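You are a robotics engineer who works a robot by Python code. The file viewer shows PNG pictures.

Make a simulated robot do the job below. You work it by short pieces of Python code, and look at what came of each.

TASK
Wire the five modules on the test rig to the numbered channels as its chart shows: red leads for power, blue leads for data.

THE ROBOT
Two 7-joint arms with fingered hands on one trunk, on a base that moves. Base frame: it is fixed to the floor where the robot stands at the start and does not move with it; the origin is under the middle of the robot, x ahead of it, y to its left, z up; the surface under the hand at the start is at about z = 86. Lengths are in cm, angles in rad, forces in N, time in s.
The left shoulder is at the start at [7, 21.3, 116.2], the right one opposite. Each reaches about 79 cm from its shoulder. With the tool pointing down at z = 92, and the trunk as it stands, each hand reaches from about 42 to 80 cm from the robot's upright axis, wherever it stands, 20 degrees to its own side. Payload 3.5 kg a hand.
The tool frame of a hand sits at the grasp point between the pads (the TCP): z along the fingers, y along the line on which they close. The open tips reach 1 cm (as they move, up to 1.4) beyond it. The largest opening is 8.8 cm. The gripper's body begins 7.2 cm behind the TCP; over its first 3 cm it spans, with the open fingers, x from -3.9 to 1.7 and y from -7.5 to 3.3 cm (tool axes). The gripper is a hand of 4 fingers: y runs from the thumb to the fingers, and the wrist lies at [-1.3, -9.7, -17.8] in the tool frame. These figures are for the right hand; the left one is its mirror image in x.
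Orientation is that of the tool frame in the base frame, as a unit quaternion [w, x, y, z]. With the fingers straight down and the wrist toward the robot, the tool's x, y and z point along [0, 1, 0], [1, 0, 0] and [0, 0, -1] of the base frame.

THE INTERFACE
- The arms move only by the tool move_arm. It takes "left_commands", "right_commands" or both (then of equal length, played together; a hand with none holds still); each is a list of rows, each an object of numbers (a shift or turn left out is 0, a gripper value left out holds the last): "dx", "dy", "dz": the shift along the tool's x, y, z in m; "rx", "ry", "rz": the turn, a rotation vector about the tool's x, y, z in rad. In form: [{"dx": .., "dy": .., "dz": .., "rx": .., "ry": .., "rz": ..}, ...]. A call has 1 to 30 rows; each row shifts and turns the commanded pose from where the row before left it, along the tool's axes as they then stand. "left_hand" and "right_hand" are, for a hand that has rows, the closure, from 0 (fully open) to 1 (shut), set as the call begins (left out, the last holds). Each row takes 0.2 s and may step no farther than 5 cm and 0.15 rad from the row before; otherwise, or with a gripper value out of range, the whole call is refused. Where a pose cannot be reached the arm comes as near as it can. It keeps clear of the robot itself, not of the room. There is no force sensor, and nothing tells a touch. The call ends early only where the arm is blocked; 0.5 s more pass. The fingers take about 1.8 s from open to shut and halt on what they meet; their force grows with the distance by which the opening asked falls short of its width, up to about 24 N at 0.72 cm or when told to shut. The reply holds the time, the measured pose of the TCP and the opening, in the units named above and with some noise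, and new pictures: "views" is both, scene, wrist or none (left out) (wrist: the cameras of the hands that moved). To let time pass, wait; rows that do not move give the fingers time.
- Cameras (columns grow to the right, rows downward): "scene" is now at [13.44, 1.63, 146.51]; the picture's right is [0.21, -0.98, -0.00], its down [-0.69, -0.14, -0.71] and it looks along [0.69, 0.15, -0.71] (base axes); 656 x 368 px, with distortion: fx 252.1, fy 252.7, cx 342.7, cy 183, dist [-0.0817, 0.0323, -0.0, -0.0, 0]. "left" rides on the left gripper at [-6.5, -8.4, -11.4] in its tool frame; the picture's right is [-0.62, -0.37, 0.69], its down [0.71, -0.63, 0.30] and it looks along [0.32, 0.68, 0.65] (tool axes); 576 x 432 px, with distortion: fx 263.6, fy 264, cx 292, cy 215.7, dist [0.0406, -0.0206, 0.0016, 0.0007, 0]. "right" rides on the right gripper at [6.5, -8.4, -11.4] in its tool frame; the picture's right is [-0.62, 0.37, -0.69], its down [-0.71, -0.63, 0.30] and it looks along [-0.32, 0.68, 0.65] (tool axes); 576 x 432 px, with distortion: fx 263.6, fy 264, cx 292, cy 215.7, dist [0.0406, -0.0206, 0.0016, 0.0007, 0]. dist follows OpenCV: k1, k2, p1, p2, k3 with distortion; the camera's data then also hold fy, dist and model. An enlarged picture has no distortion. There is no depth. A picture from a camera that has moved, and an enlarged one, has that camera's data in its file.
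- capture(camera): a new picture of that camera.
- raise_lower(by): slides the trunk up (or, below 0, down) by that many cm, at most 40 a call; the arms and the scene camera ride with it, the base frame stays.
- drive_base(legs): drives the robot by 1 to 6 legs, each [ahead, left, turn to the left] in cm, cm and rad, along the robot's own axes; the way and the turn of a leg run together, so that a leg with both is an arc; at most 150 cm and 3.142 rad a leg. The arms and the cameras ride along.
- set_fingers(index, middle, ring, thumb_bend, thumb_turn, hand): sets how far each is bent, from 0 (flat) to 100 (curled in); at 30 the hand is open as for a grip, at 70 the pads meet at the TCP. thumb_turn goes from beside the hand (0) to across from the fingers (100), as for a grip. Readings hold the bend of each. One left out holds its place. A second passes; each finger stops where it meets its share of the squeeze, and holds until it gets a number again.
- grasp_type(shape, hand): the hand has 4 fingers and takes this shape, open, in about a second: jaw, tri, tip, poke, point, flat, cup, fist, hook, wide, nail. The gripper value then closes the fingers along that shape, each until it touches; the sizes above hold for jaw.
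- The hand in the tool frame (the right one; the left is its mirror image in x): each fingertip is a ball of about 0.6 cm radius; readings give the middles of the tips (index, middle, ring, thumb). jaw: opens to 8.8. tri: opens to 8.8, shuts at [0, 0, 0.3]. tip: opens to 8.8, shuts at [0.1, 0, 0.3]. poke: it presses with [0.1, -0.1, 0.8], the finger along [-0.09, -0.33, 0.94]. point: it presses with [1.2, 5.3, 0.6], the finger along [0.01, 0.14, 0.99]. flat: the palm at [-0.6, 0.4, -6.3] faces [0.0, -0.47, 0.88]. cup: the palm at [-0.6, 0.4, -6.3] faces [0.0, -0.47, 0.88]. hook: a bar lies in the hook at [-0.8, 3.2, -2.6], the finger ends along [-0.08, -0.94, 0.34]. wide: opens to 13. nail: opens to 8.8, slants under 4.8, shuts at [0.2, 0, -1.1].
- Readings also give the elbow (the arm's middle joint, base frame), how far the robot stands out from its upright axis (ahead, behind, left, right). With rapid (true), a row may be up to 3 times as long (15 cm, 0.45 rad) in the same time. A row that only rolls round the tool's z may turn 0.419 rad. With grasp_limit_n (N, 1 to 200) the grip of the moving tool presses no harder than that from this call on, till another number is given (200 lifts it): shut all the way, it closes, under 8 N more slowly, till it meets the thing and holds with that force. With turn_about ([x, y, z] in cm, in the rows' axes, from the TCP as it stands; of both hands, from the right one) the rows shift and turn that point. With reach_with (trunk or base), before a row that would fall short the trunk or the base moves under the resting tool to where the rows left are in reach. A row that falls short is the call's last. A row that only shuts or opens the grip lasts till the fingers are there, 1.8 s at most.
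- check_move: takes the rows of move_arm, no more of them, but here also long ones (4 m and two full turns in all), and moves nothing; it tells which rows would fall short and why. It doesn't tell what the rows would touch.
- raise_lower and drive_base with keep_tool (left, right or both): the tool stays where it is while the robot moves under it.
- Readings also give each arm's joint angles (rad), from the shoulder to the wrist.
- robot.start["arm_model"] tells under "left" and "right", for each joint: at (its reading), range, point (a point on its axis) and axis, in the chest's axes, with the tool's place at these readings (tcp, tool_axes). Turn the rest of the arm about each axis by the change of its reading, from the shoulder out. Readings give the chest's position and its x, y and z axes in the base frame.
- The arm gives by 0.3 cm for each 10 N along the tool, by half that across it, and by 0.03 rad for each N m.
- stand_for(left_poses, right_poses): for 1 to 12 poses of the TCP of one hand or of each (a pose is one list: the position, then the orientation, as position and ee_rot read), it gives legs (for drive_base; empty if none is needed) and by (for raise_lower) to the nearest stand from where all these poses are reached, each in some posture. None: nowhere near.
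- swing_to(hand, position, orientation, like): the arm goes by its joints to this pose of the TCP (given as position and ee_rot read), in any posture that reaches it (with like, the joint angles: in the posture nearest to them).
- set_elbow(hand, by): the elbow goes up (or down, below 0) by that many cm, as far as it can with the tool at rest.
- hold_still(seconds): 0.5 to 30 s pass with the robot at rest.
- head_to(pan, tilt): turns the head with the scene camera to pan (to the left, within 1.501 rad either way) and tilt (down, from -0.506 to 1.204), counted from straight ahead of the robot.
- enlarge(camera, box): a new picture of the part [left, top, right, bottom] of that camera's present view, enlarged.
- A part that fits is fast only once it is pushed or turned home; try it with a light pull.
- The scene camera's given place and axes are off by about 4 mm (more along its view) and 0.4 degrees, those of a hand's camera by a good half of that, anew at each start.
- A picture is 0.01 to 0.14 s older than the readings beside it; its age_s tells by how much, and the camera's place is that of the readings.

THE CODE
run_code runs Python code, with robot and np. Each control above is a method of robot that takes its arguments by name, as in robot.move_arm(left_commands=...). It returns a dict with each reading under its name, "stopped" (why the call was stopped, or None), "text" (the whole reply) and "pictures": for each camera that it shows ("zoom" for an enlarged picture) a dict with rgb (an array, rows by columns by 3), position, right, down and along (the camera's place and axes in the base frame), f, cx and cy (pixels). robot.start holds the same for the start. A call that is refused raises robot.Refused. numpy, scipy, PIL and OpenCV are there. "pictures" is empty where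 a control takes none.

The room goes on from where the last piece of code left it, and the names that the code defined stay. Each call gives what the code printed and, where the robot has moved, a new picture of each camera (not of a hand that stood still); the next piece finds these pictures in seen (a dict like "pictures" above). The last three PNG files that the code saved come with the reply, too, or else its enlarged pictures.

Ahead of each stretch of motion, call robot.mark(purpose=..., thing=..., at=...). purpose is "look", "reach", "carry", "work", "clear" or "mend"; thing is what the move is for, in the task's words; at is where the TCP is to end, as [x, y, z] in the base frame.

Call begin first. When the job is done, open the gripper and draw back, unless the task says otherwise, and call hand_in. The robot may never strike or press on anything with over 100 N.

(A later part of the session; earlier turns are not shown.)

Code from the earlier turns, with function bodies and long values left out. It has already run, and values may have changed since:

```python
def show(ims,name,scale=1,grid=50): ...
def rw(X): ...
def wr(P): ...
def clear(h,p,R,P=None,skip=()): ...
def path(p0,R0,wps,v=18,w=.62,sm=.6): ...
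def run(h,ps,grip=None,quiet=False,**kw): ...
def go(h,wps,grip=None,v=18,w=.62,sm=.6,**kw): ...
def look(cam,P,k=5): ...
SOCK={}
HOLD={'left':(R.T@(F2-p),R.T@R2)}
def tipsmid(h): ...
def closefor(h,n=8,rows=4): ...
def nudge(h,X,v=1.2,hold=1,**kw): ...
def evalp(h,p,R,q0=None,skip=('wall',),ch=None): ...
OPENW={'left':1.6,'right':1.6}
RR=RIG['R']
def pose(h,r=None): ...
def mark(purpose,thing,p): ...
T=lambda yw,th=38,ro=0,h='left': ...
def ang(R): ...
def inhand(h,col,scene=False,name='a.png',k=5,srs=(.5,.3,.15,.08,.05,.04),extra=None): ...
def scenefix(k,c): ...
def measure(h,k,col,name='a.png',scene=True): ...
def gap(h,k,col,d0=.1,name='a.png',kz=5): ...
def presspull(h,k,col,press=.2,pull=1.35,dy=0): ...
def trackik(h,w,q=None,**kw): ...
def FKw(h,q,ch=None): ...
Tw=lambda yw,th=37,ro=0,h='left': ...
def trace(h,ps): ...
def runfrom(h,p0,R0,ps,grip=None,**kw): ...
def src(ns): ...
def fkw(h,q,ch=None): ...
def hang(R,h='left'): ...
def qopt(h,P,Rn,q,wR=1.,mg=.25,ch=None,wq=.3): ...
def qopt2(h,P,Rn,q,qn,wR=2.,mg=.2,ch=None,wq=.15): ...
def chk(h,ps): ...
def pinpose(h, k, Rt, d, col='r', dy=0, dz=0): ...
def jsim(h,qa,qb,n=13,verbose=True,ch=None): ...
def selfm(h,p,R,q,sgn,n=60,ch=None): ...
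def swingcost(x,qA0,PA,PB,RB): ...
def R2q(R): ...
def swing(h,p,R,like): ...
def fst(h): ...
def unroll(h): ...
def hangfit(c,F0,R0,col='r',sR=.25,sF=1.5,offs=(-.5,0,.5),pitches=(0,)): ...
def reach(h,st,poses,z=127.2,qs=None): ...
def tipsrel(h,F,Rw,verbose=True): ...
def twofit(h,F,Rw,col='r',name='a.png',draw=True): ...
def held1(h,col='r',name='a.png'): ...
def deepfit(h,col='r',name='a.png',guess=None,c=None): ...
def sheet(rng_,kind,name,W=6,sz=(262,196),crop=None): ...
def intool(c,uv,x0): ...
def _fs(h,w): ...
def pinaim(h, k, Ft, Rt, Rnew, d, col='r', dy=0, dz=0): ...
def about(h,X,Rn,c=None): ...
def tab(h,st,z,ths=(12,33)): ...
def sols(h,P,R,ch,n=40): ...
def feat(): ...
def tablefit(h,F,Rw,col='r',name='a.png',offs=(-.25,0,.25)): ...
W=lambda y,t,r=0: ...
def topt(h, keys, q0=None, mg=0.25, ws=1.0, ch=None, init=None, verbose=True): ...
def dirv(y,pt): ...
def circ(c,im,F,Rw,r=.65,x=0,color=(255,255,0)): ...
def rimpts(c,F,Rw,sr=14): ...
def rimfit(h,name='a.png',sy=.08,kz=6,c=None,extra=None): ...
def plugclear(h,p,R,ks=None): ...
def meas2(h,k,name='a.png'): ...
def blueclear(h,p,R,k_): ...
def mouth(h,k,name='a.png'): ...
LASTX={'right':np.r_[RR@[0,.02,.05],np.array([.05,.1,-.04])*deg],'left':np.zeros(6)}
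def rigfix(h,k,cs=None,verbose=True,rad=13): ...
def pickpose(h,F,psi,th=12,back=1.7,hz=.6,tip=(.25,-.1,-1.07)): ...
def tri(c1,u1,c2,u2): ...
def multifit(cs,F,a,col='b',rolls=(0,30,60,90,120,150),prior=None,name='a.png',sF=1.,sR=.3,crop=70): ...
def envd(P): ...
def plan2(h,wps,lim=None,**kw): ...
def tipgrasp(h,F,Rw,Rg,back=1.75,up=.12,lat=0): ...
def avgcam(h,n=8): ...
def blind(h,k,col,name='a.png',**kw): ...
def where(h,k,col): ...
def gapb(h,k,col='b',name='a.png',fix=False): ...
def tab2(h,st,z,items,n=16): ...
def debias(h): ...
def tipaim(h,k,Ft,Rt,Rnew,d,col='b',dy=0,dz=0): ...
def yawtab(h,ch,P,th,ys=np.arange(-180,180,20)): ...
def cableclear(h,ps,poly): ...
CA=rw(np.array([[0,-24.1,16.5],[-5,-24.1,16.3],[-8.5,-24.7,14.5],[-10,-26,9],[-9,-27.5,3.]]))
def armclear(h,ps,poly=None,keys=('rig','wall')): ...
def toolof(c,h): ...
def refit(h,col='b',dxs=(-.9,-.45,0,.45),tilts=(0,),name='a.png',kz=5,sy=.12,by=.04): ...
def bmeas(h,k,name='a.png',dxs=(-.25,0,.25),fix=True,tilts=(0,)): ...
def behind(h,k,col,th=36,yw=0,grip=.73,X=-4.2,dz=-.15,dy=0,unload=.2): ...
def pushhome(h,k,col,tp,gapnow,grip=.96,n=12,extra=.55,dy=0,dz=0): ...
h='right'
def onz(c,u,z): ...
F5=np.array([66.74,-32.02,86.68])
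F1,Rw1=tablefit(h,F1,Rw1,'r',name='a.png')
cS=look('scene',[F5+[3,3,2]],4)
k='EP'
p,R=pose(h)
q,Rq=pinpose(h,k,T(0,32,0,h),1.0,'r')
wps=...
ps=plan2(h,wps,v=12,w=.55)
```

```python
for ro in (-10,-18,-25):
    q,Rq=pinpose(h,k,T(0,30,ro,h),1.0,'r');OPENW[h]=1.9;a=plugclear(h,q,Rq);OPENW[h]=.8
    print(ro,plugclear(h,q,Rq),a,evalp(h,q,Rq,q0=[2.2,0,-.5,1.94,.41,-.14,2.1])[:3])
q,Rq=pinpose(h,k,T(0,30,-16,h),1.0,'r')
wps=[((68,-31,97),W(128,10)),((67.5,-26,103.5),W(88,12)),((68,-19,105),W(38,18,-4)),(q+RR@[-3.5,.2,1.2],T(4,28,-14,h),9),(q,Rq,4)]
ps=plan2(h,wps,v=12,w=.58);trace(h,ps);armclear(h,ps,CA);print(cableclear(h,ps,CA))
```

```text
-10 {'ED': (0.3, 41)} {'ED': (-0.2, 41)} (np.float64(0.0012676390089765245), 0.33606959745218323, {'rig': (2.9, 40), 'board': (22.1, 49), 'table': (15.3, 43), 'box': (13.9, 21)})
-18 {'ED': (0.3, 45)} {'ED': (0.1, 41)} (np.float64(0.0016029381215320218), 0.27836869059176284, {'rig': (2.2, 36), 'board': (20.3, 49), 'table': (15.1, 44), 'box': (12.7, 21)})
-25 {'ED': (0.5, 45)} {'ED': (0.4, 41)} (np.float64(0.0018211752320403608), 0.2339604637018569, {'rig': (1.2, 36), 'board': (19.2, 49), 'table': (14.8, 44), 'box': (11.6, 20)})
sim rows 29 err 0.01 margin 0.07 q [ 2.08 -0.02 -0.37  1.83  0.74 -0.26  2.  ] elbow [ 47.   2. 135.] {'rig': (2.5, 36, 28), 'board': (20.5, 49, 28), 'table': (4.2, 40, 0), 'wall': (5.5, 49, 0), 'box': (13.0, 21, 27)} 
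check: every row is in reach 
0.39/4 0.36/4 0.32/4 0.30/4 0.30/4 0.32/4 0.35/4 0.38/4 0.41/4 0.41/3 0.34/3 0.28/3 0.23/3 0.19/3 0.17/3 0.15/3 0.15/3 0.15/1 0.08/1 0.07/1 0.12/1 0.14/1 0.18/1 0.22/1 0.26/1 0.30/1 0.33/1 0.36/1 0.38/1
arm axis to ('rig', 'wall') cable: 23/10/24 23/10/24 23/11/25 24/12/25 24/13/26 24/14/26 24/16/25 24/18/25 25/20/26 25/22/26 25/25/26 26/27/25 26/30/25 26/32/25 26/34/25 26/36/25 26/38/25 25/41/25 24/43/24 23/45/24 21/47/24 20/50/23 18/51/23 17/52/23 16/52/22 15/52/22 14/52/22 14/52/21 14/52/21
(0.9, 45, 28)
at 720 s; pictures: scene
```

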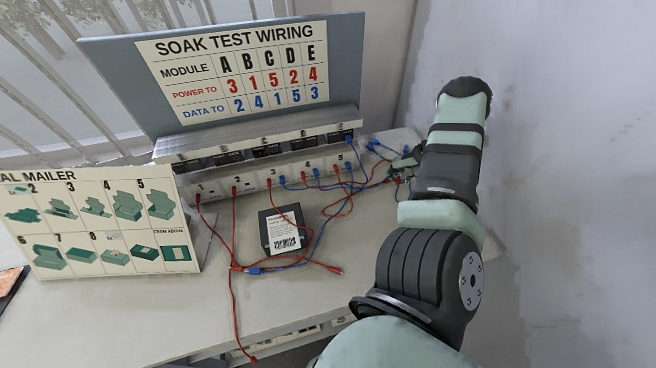

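```python
assert plan2.ok
mark('carry','red plug from channel 4 to module E power',q)
run(h,ps);fst(h)
F2,Rw2=refit(h,'r',name=None,dxs=(-.2,0,.2),tilts=(0,-15,-30,10))
Ft,Rt=meas2(h,k)
```

```text
t 726.0 right [ 74.53 -14.97 101.14] err [-0.15  0.03  0.02] [-0.1  0.  -0.1] open 0.65 q [ 2.01 -0.18 -0.56  1.87  0.49 -0.3   2.12] chest z 123.32
 open 0.65 tips [[0.33, 0.82, -1.02], [0.1, -1.18, -1.17]] dist 2.02 bend [74.0, 100.0, 100.0, 50.0, 100.0] t 726.0
 refit [107, 105, 104, 104] [ 1.78 -0.25 -0.61] tilt 17.5 yaw -2.7 yaw 6.3 pitch 11.3 roll -16.5 [[-1.56, -1.0, -0.04], [-1.73, 1.01, 0.03]]
 rigfix n 6 shift(rig) [-0.041  0.032 -0.043] rot [-0.069  0.178 -0.041] resid [0.   0.   0.01 0.02 0.   0.  ]
 rimfit [ 1.86 -0.31 -0.84] tilt 14.5 yaw -4.7 rim 19 edges 85 [[-1.61, -1.0, -0.21], [-1.71, 1.01, -0.12]]
 front [-2.24  0.15  0.02] ball [-1.57  0.26  0.18] yaw 9.0 pitch 13.3 roll -17.6
at 726 s; pictures: scene, right, a.png
```

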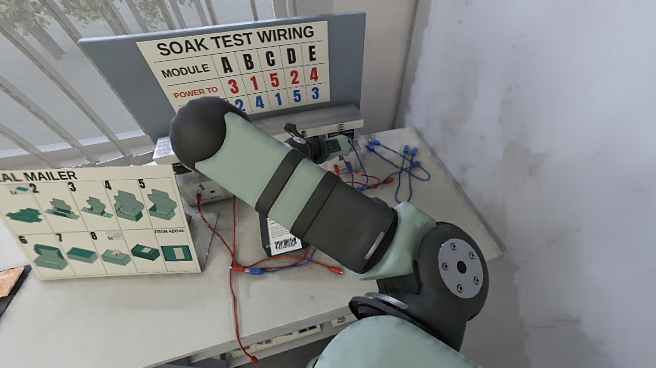

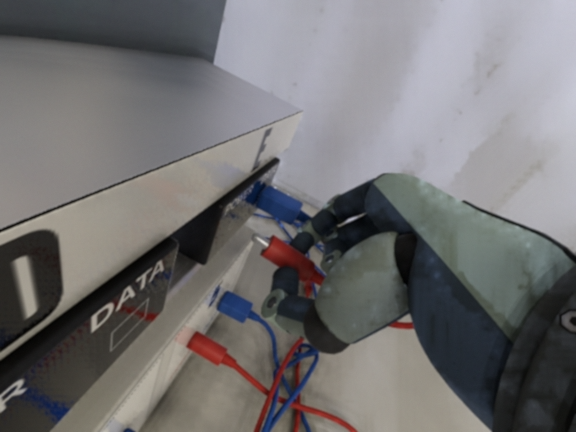

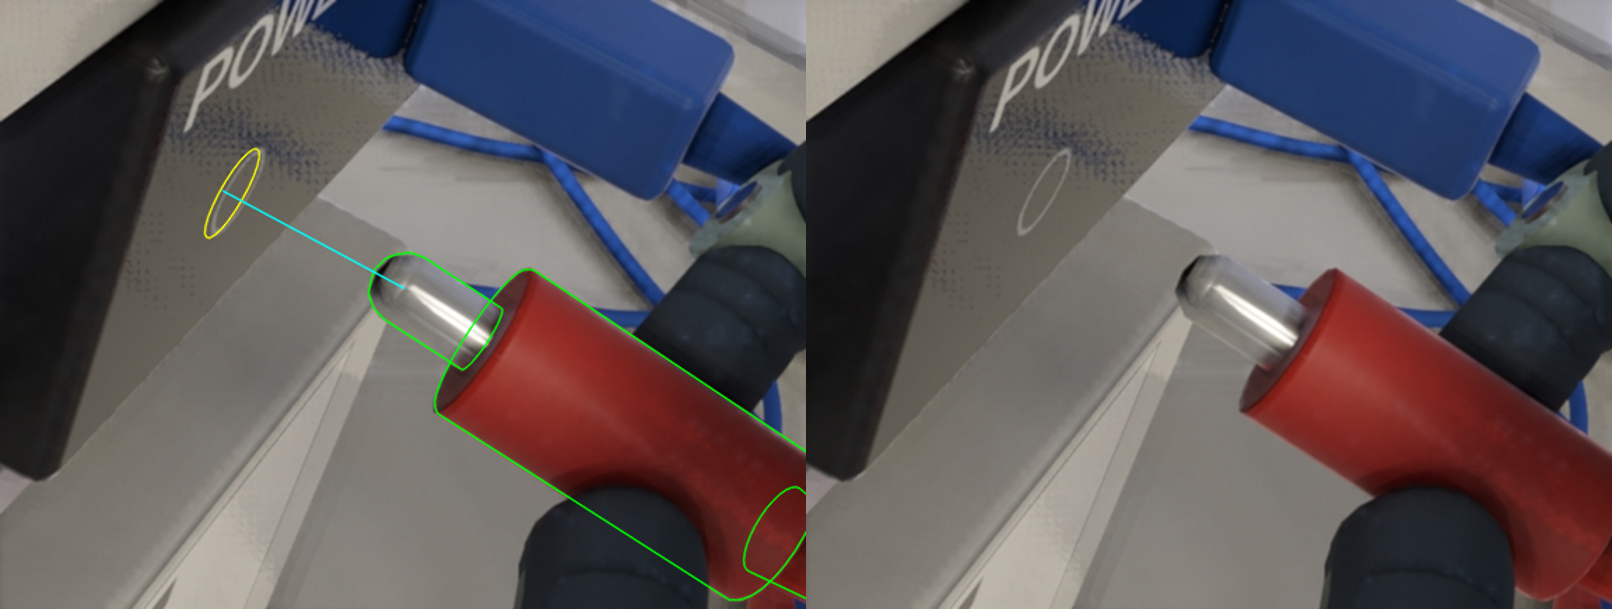

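```python
for th,ro in ((30,-16),(26,-14),(22,-12),(18,-10),(16,-8)):
    Rn=T(-2.5,th,ro,h)
    for d in (-.33,-.97):
        q=pinaim(h,k,Ft,Rt,Rn,d,'r',dy=.06,dz=.05);print(th,ro,d,ang(RR.T@Rn@HOLD[h][1]),evalp(h,q,Rn)[1:3],plugclear(h,q,Rn))
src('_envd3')
```

```text
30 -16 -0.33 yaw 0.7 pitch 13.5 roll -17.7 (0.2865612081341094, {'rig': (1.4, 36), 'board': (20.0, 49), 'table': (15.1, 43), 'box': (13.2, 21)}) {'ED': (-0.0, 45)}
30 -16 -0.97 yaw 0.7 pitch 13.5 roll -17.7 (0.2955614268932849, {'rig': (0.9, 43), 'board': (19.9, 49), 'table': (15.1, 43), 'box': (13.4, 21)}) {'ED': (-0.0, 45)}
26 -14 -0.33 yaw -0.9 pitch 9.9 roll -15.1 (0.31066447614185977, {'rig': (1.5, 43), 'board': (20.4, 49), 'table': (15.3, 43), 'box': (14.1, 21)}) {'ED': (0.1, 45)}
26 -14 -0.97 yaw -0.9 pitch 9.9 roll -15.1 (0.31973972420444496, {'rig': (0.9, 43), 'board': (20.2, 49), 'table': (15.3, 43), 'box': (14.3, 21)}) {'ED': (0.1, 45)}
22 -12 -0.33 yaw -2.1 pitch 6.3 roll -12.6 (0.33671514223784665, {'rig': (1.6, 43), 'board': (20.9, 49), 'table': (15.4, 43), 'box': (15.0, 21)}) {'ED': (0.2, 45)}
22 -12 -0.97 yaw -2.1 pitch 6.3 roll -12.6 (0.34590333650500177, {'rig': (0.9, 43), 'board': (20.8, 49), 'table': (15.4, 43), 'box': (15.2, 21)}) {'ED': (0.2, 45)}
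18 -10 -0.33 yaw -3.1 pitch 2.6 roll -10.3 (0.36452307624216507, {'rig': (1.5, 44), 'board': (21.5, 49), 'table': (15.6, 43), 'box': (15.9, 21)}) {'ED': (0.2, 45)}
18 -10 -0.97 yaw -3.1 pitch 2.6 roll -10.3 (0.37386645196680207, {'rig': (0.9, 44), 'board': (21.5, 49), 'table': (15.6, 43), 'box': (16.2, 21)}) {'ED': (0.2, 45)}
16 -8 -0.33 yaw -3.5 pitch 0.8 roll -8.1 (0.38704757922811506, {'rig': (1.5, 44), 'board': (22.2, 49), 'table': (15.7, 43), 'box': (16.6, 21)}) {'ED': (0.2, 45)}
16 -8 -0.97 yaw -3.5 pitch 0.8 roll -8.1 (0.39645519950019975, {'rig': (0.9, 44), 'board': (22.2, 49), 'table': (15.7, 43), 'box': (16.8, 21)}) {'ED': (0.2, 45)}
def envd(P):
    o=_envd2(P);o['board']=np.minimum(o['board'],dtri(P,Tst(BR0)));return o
at 726 s; pictures: none, as the robot has not moved
```

```python
Rn=T(-2,28,-15,h);a=pinaim(h,k,Ft,Rt,Rn,.35,'r',dy=.06,dz=.05);b=pinaim(h,k,Ft,Rt,Rn,-.36,'r',dy=.06,dz=.05)
mark('work','red plug into module E power',b)
p,R=pose(h);run(h,path(p,R,[(a,Rn,1.8),(b,Rn,1.2)],sm=.3)+[(b,Rn)]);fst(h)
Ft,Rt=meas2(h,k)
```

```text
t 727.7 right [ 75.93 -14.9  101.19] err [-0.16 -0.01  0.14] [-0.1 -0.   0.2] open 0.66 q [ 2.   -0.13 -0.58  1.77  0.47 -0.4   2.06] chest z 123.32
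 open 0.66 tips [[0.33, 0.82, -1.02], [0.1, -1.18, -1.17]] dist 2.02 bend [74.0, 100.0, 100.0, 50.0, 100.0] t 727.7
 rigfix n 2 shift(rig) [-0.032  0.082 -0.016] rot [ 0.011  0.007 -0.001] resid [0. 0.]
 rimfit [ 1.66 -0.15 -0.59] tilt 18.3 yaw -3.3 rim 19 edges 111 [[-1.46, -0.89, -0.01], [-1.61, 1.12, 0.06]]
 front [-0.77 -0.18 -0.2 ] ball [-0.08 -0.14 -0.1 ] yaw 3.5 pitch 8.5 roll -16.0
at 728 s; pictures: scene, right, a.png
```

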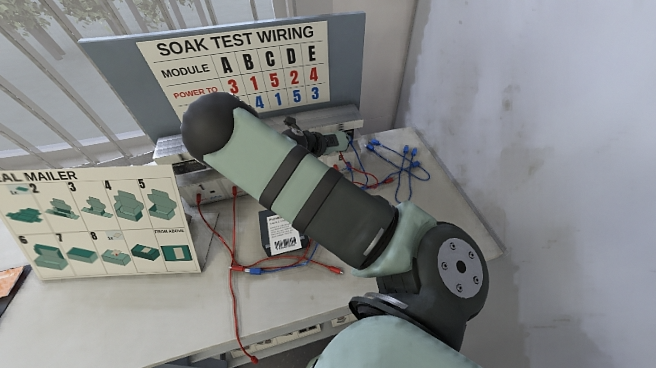

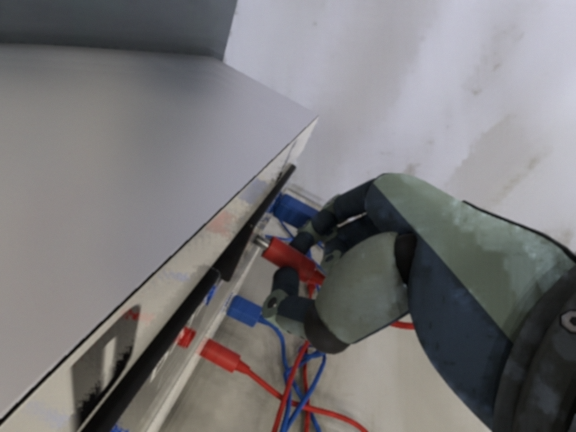

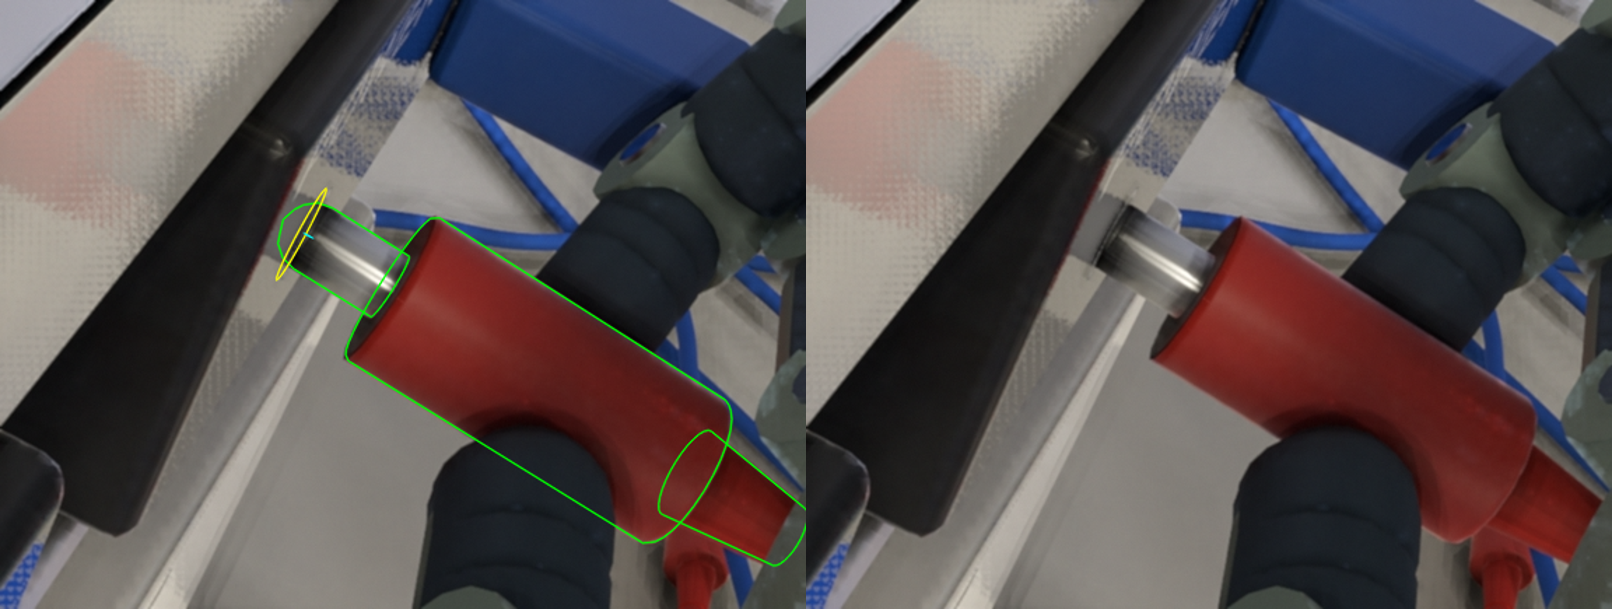

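```python
p,R=pose(h);Rn=T(0,21,-13,h);piv=Ft+Rt[:,0]*.7
q=about(h,[.42,.03,.05],Rn,c=piv-LASTX[h][:3])
run(h,path(p,R,[(q,Rn)],v=1.2,w=.2,sm=.3)+[(q,Rn)]);fst(h)
Fm,Rm=mouth(h,k)
```

```text
t 729.0 right [ 75.99 -14.85 101.24] err [-0.21 -0.04 -0.22] [-0.3  0.3  0.1] open 0.73 q [ 2.04 -0.09 -0.6   1.72  0.41 -0.48  1.93] chest z 123.32
 open 0.73 tips [[0.33, 0.82, -1.02], [0.1, -1.18, -1.17]] dist 2.02 bend [74.0, 100.0, 100.0, 50.0, 100.0] t 729.0
few matches 0
 (face match failed, last correction used)
 gap 0.71 yaw 8.0 pitch 6.7 roll -0.7 edges 88 tips mid(rig) [-2.11 -0.15 -0.34] tips vs plug [[-1.4, -0.96, 0.0], [-1.43, 1.05, 0.1]] open 0.73 camX 0.19
at 729 s; pictures: scene, right, a.png
```

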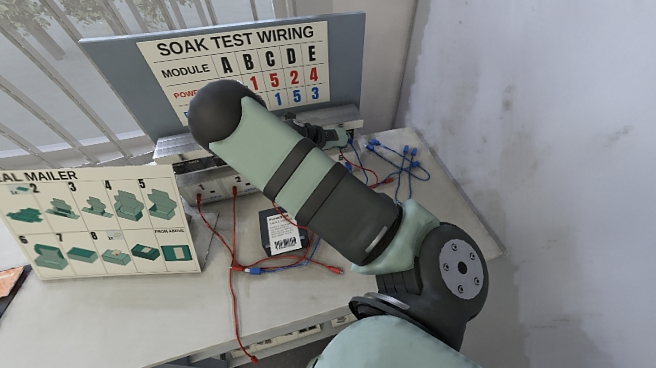

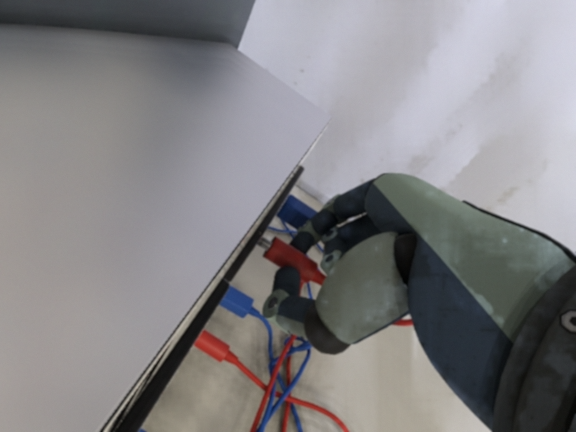

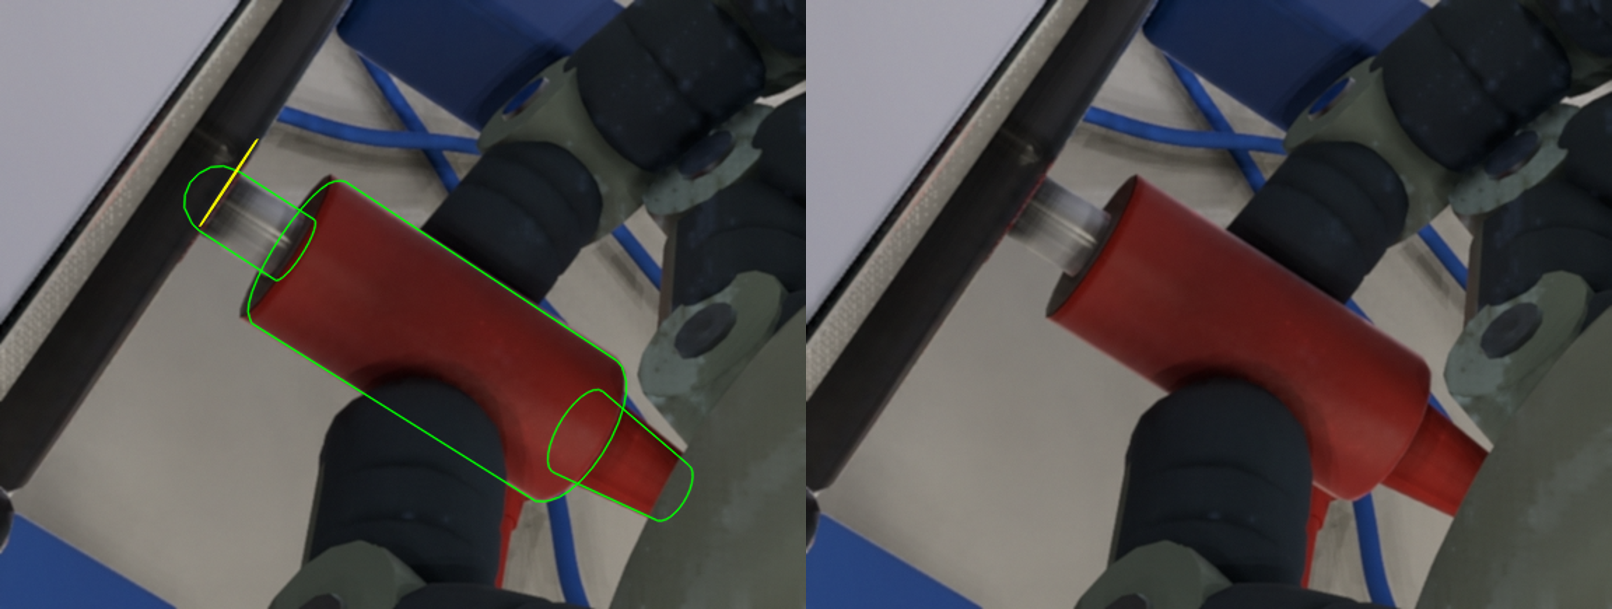

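```python
nudge(h,[.3,.1,.42],v=1.0,hold=1);fst(h)
Fm,Rm=mouth(h,k)
```

```text
t 730.1 right [ 76.32 -14.68 101.64] err [ 0.04  0.04 -0.02] [0.1 0.  0. ] open 0.72 q [ 2.04 -0.09 -0.61  1.71  0.41 -0.48  1.92] chest z 123.31
 open 0.72 tips [[0.33, 0.82, -1.02], [0.11, -1.08, -1.1]] dist 1.91 bend [74.0, 100.0, 100.0, 50.0, 100.0] t 730.1
few matches 0
 (face match failed, last correction used)
 gap 0.47 yaw 8.1 pitch 0.2 roll -0.0 edges 85 tips mid(rig) [-1.75 -0.07  0.04] tips vs plug [[-1.28, -0.74, 0.07], [-1.25, 1.18, 0.07]] open 0.72 camX 0.64
at 730 s; pictures: scene, right, a.png
```

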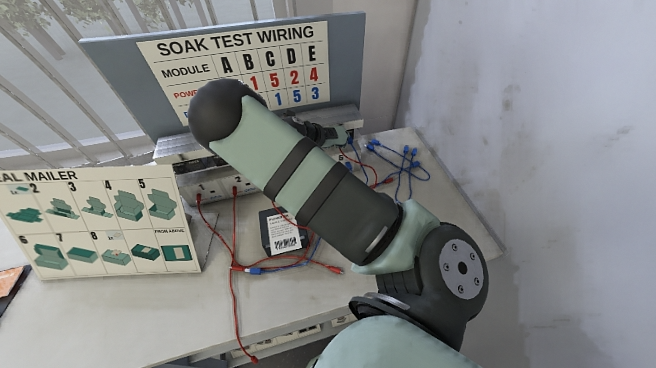

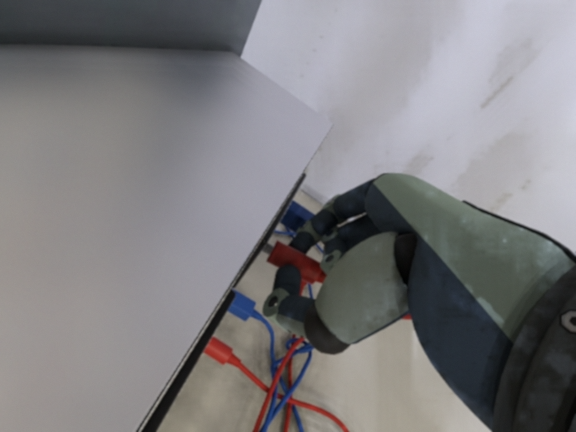

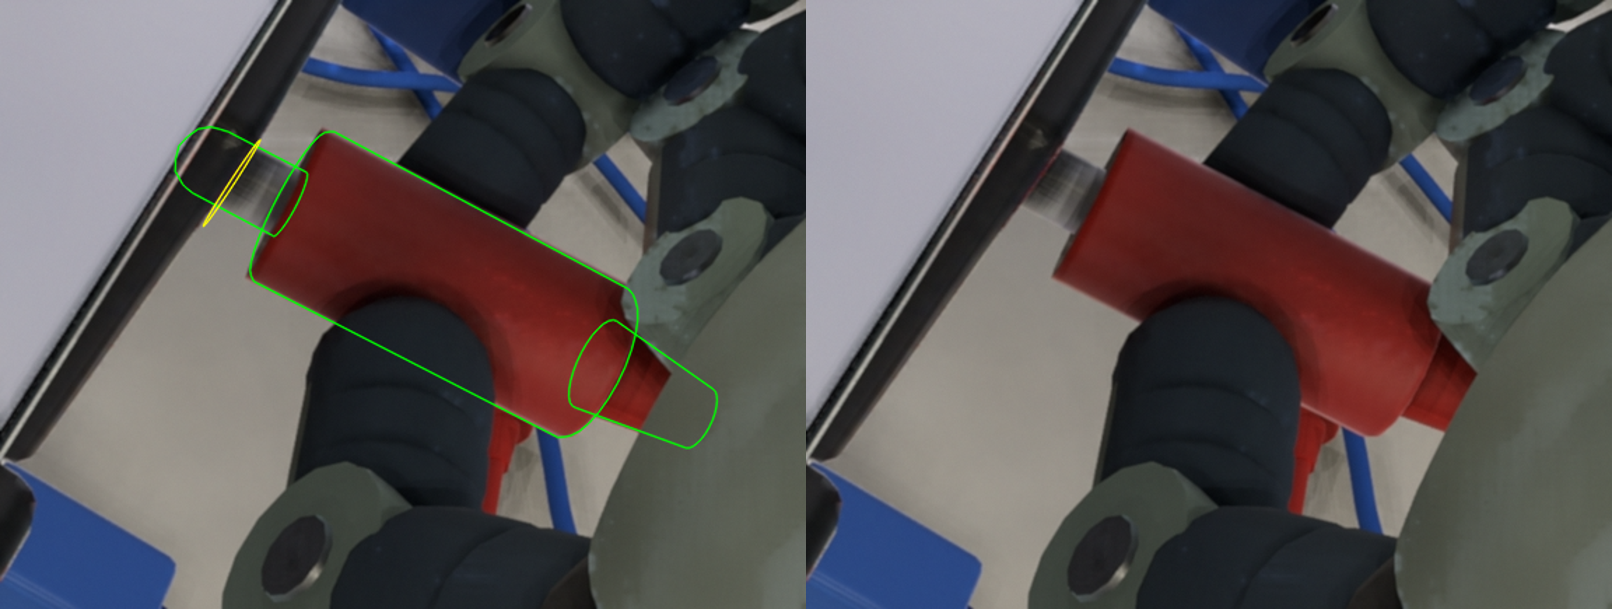

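```python
def behind(h,k,col,th=36,yw=0,ro=0,grip=.73,X=-4.2,dz=-.15,dy=0,unload=.2):
    p,R=pose(h);m=wr(tipsmid(h))-SOCK[k]+LASTX[h][:3]@RR;Rn=T(yw,th,ro,h);q=about(h,np.array([X-.15,dy,dz])-m,Rn);u=p+RR@[-unload,0,0]
    print(clear(h,q,Rn,None,('wall',)),plugclear(h,q,Rn))
    mark('work','%s plug in %s: push it home from behind'%('red' if col=='r' else 'blue',k),q)
    run(h,[(u,R)]*3+path(u,R,[(q,Rn)],v=3.5,sm=.3)+[(q,Rn)],grip=grip,grasp_limit_n=10);fst(h);return gapb(h,k,col,fix=True)
OPENW[h]=1.8
F_,R_,tp=behind(h,k,'r',th=28,ro=-10,grip=.79,X=-3.85,dz=-.2,unload=.15)
```

```text
{'rig': (3.4, 40), 'board': (24.9, 0), 'table': (15.6, 43), 'box': (14.3, 21)} {'ED': (0.2, 41)}
t 732.1 right [ 74.43 -14.72 101.51] err [0.24 0.04 0.1 ] [ 0.1 -0.3 -0.1] open 1.96 q [ 2.11 -0.12 -0.56  1.89  0.42 -0.29  2.06] chest z 123.44
 open 1.96 tips [[0.17, 1.56, -1.08], [0.22, -1.53, -1.06]] dist 3.09 bend [71.0, 93.0, 95.0, 50.0, 100.0] t 732.1
 GAP 0.51 [-0.15 -0.05] yaw 2.6 pitch -3.0 roll 0.0 edges 152 tips [[-3.81, -1.74, 0.2], [-3.76, 1.31, -0.33]] mid [-3.78 -0.21 -0.06] open 1.96 hand yaw 0 th 28 roll 10 camX -2.9
at 732 s; pictures: scene, right, a.png
```

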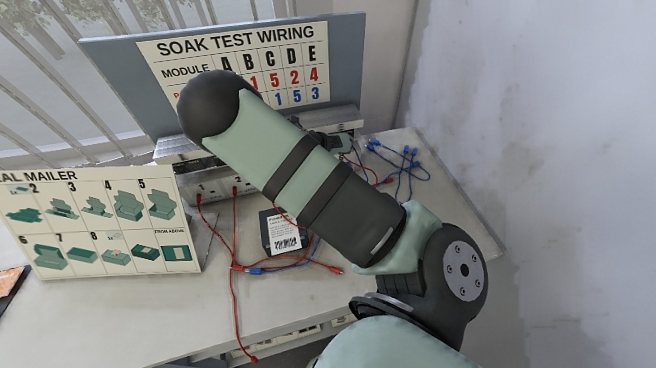

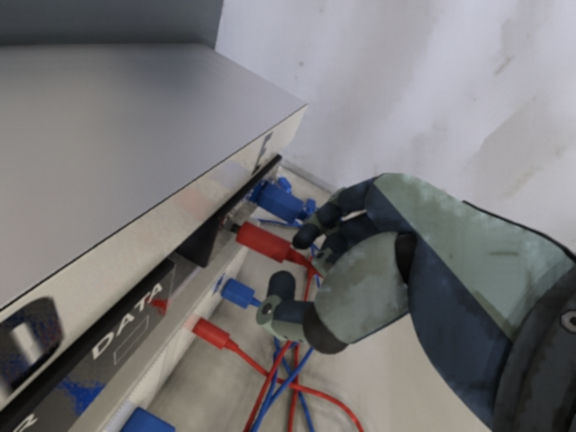

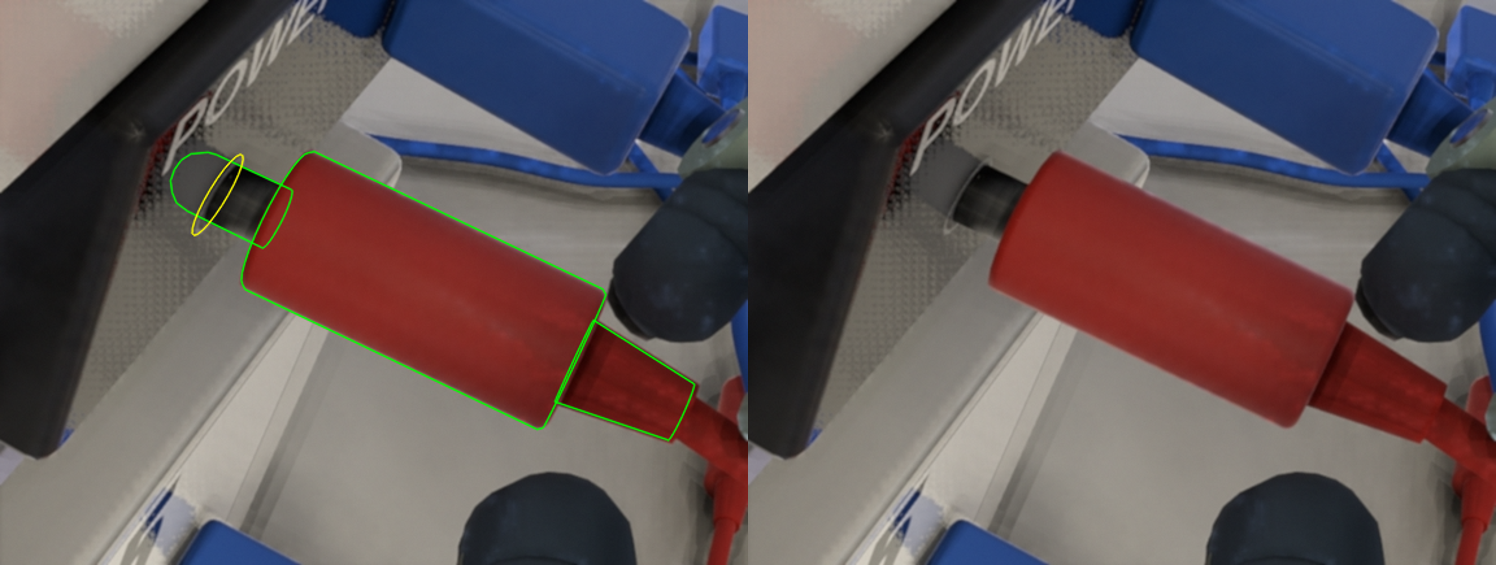

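```python
p,R=pose(h);a=p+RR@[-.3,.1,0];b=p+RR@[.95,.12,0]
run(h,path(p,R,[(a,R)],v=1.2,sm=.2)+[(a,R)]*3+path(a,R,[(b,R)],v=1.3,sm=.2)+[(b,R)],grip=.95,grasp_limit_n=10);fst(h)
F_,R_,tp=gapb(h,k,'r',fix=True)
```

```text
t 735.7 right [ 74.6  -14.64 101.58] err [-0.76 -0.14  0.07] [-0.2 -0.1  0.3] open 0.18 q [ 2.09 -0.11 -0.56  1.86  0.42 -0.31  2.05] chest z 123.31
 open 0.18 tips [[0.41, 0.61, -0.96], [0.04, -0.85, -1.13]] dist 1.52 bend [75.0, 94.0, 96.0, 50.0, 100.0] t 735.7
 GAP 0.45 [-0.11 -0.05] yaw 1.5 pitch -4.7 roll 0.0 edges 137 tips [[-3.44, -0.58, 0.09], [-3.84, 0.86, -0.18]] mid [-3.64  0.14 -0.05] open 0.18 hand yaw -0 th 28 roll 10 camX -2.6
at 736 s; pictures: scene, right, a.png
```

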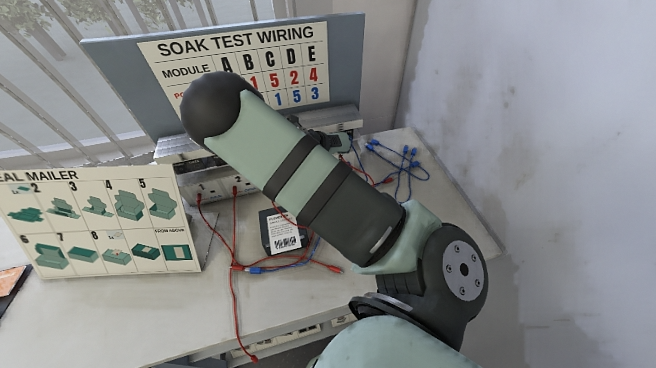

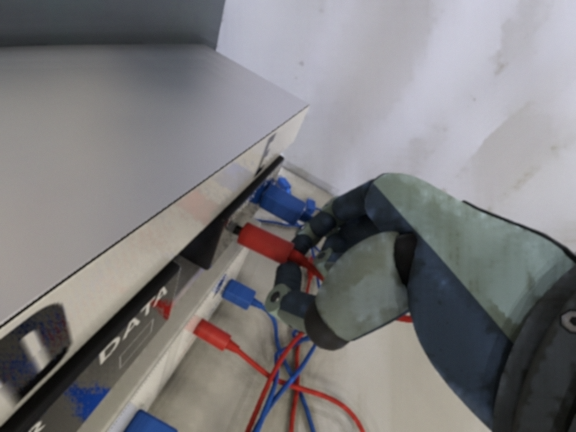

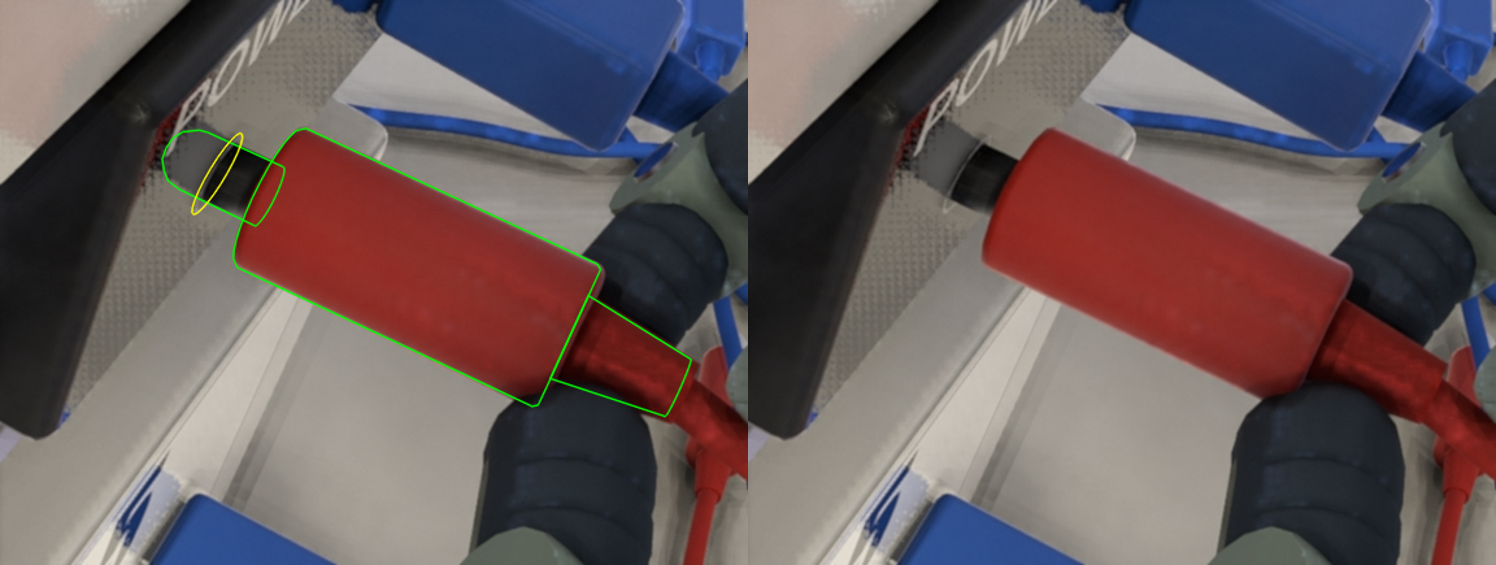

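```python
nudge(h,[0,0,-.35],v=.8,hold=1);fst(h)
F_,R_,tp=gapb(h,k,'r',fix=True)
```

```text
t 737.0 right [ 74.9  -14.43 101.11] err [ 0.3   0.21 -0.12] [ 0.2  0.3 -0.4] open 0.25 q [ 2.08 -0.11 -0.56  1.85  0.42 -0.3   2.05] chest z 123.35
 open 0.25 tips [[0.33, 0.85, -0.95], [-0.03, -0.98, -1.14]] dist 1.87 bend [74.0, 94.0, 96.0, 50.0, 100.0] t 737.0
 GAP 0.42 [-0.06 -0.13] yaw -3.3 pitch -0.7 roll 0.0 edges 142 tips [[-3.13, -0.69, -0.3], [-3.55, 1.11, -0.61]] mid [-3.34  0.21 -0.46] open 0.25 hand yaw 0 th 28 roll 10 camX -2.3
at 737 s; pictures: scene, right, a.png
```

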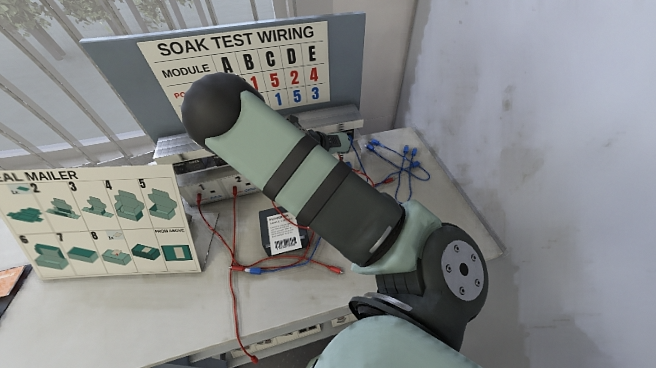

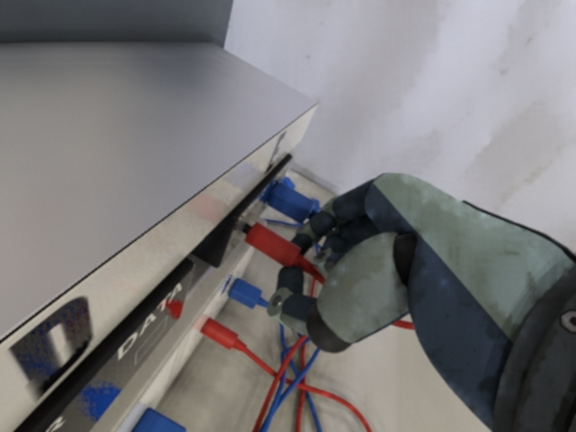

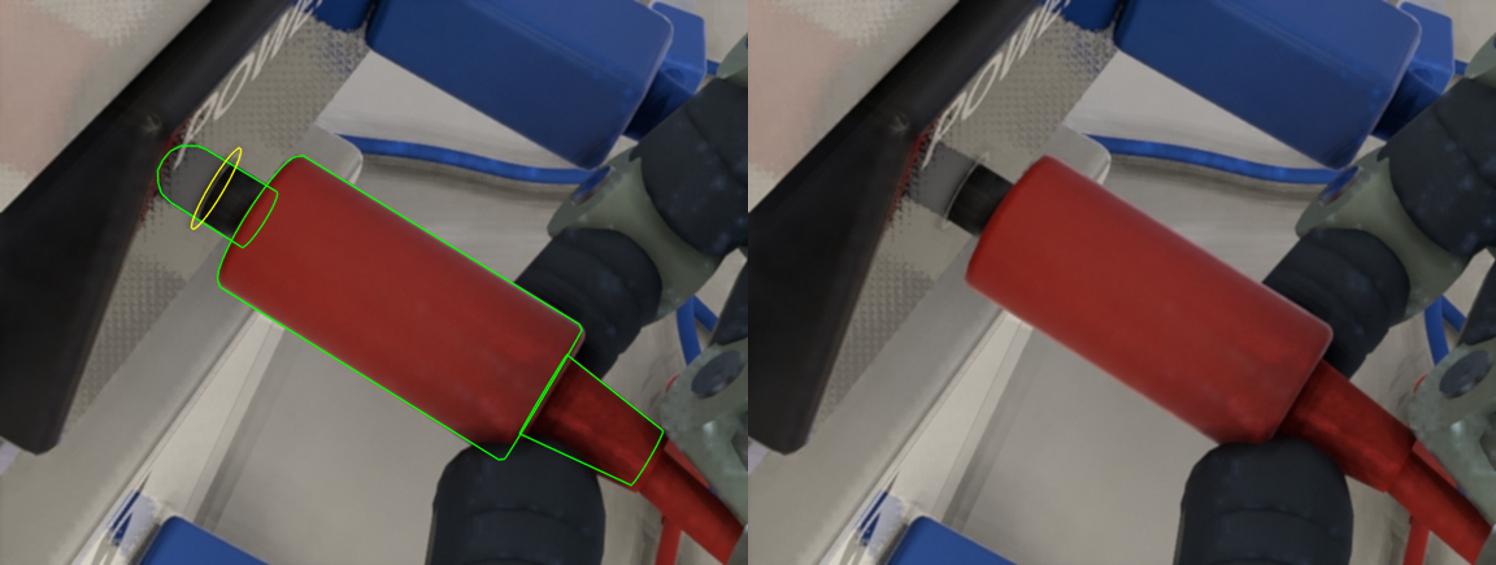

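```python
p,R=pose(h);a=p+RR@[-.85,-.24,-.02];b=p+RR@[.15,-.24,-.05]
run(h,path(p,R,[(a,R)],v=1.6,sm=.2)+[(a,R)]*2+path(a,R,[(b,R)],v=1.3,sm=.2)+[(b,R)],grip=1.0,grasp_limit_n=15);fst(h)
F_,R_,tp=gapb(h,k,'r',fix=True)
```

```text
t 739.4 right [ 75.46 -14.83 100.99] err [ 0.39 -0.18 -0.07] [ 0.1 -0.1  0.2] open 0.0 q [ 2.08 -0.1  -0.56  1.84  0.42 -0.3   2.05] chest z 123.34
 open 0.0 tips [[0.4, 0.19, -1.11], [-0.13, -0.43, -1.25]] dist 0.83 bend [76.0, 100.0, 100.0, 55.0, 100.0] t 739.4
 GAP 0.44 [-0.03 -0.01] yaw -5.4 pitch -5.8 roll -0.3 edges 140 tips [[-2.59, -0.57, -0.3], [-3.12, 0.02, -0.53]] mid [-2.86 -0.28 -0.42] open 0.0 hand yaw 0 th 28 roll 10 camX -1.9
at 739 s; pictures: scene, right, a.png
```

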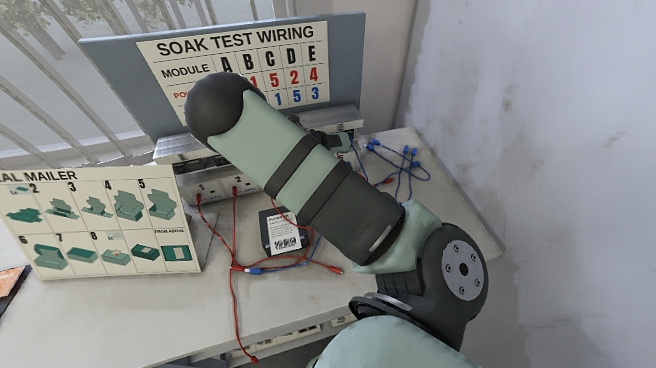

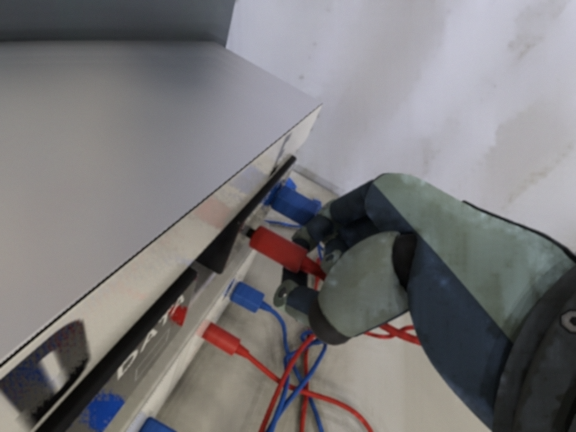

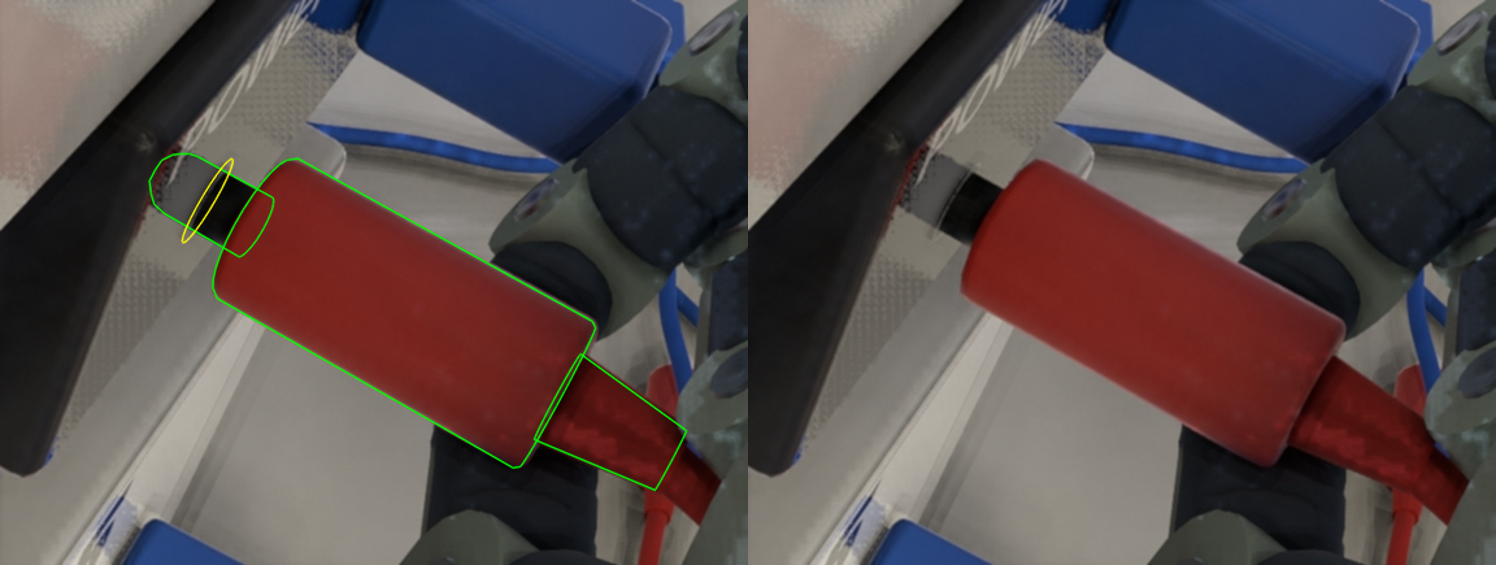

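```python
p,R=pose(h);Rn=T(0,30,-4,h);m=tp.mean(0)
q=about(h,np.array([-4.2,-.05,-.3])-m+[0,0,0],Rn)
mark('mend','red plug in module E power: grip its tail again',q)
run(h,[(p,R)]*2+path(p,R,[(q,Rn)],v=2.5,sm=.3)+[(q,Rn)],grip=.79,grasp_limit_n=10);fst(h)
F_,R_,tp=gapb(h,k,'r',fix=True,name='b.png')
```

```text
t 741.9 right [ 74.22 -14.59 101.29] err [0.09 0.03 0.19] [0.  0.1 0.1] open 1.97 q [ 2.16 -0.08 -0.54  1.94  0.39 -0.2   2.1 ] chest z 123.34
 open 1.97 tips [[0.22, 1.61, -1.01], [0.23, -1.56, -1.17]] dist 3.17 bend [71.0, 93.0, 95.0, 50.0, 100.0] t 741.9
 GAP 0.51 [-0.03 -0.08] yaw -5.1 pitch -1.2 roll 0.1 edges 164 tips [[-4.01, -1.57, -0.21], [-4.08, 1.6, -0.28]] mid [-4.04  0.01 -0.25] open 1.97 hand yaw -0 th 30 roll 4 camX -3.6
at 742 s; pictures: scene, right, b.png
```

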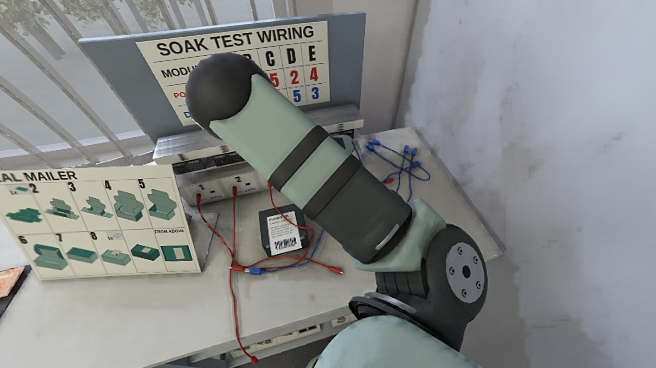

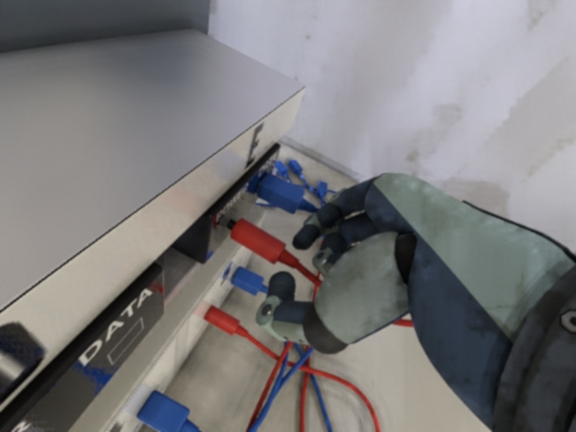

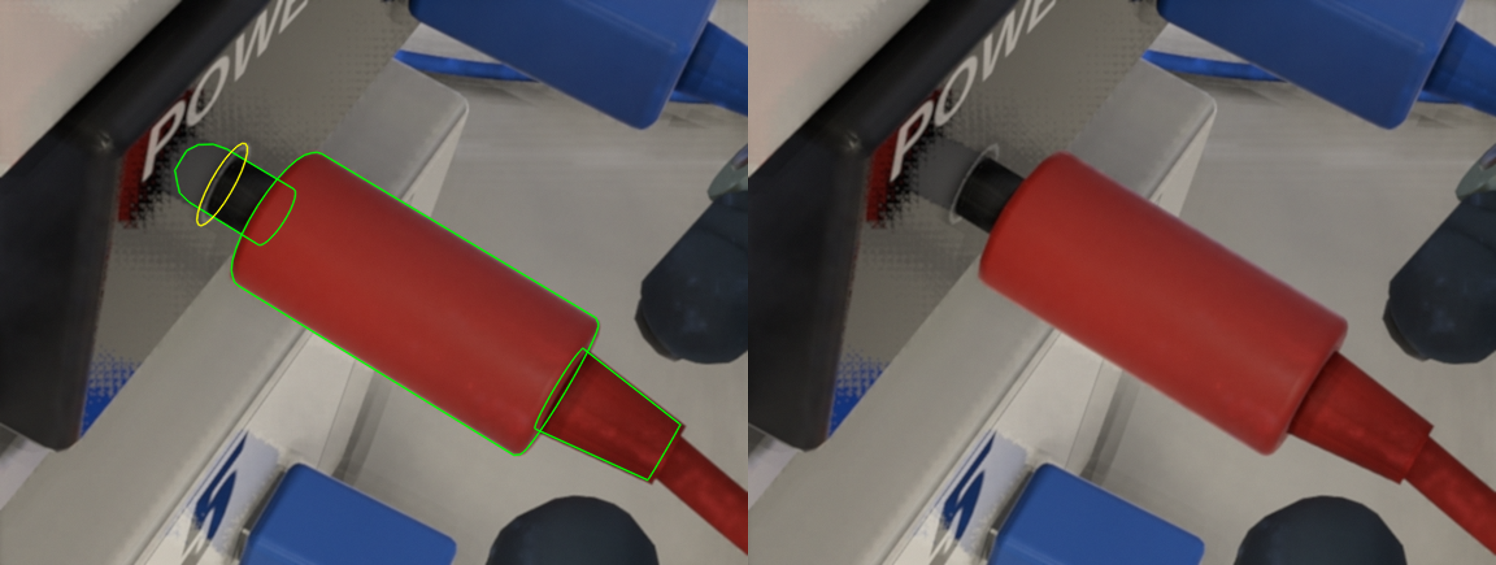

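```python
p,R=pose(h);a=p+RR@[0.05,-.15,.05]
run(h,path(p,R,[(a,R)],v=1,sm=.2)+[(a,R)]*3,grip=.94,grasp_limit_n=10);fst(h)
F_,R_,tp=gapb(h,k,'r',fix=True,name='b.png')
```

```text
t 743.9 right [ 74.26 -14.62 101.18] err [-0.02  0.11 -0.16] [0. 0. 0.] open 0.54 q [ 2.16 -0.07 -0.54  1.94  0.39 -0.2   2.1 ] chest z 123.34
 open 0.54 tips [[0.32, 0.87, -0.99], [0.26, -1.06, -1.09]] dist 1.93 bend [74.0, 93.0, 95.0, 50.0, 100.0] t 743.9
 GAP 0.54 [-0.12 -0.09] yaw 0.1 pitch -2.8 roll -0.0 edges 137 tips [[-3.8, -1.0, -0.25], [-3.9, 0.93, -0.33]] mid [-3.85 -0.03 -0.29] open 0.54 hand yaw -0 th 30 roll 4 camX -3.5
at 744 s; pictures: scene, right, b.png
```

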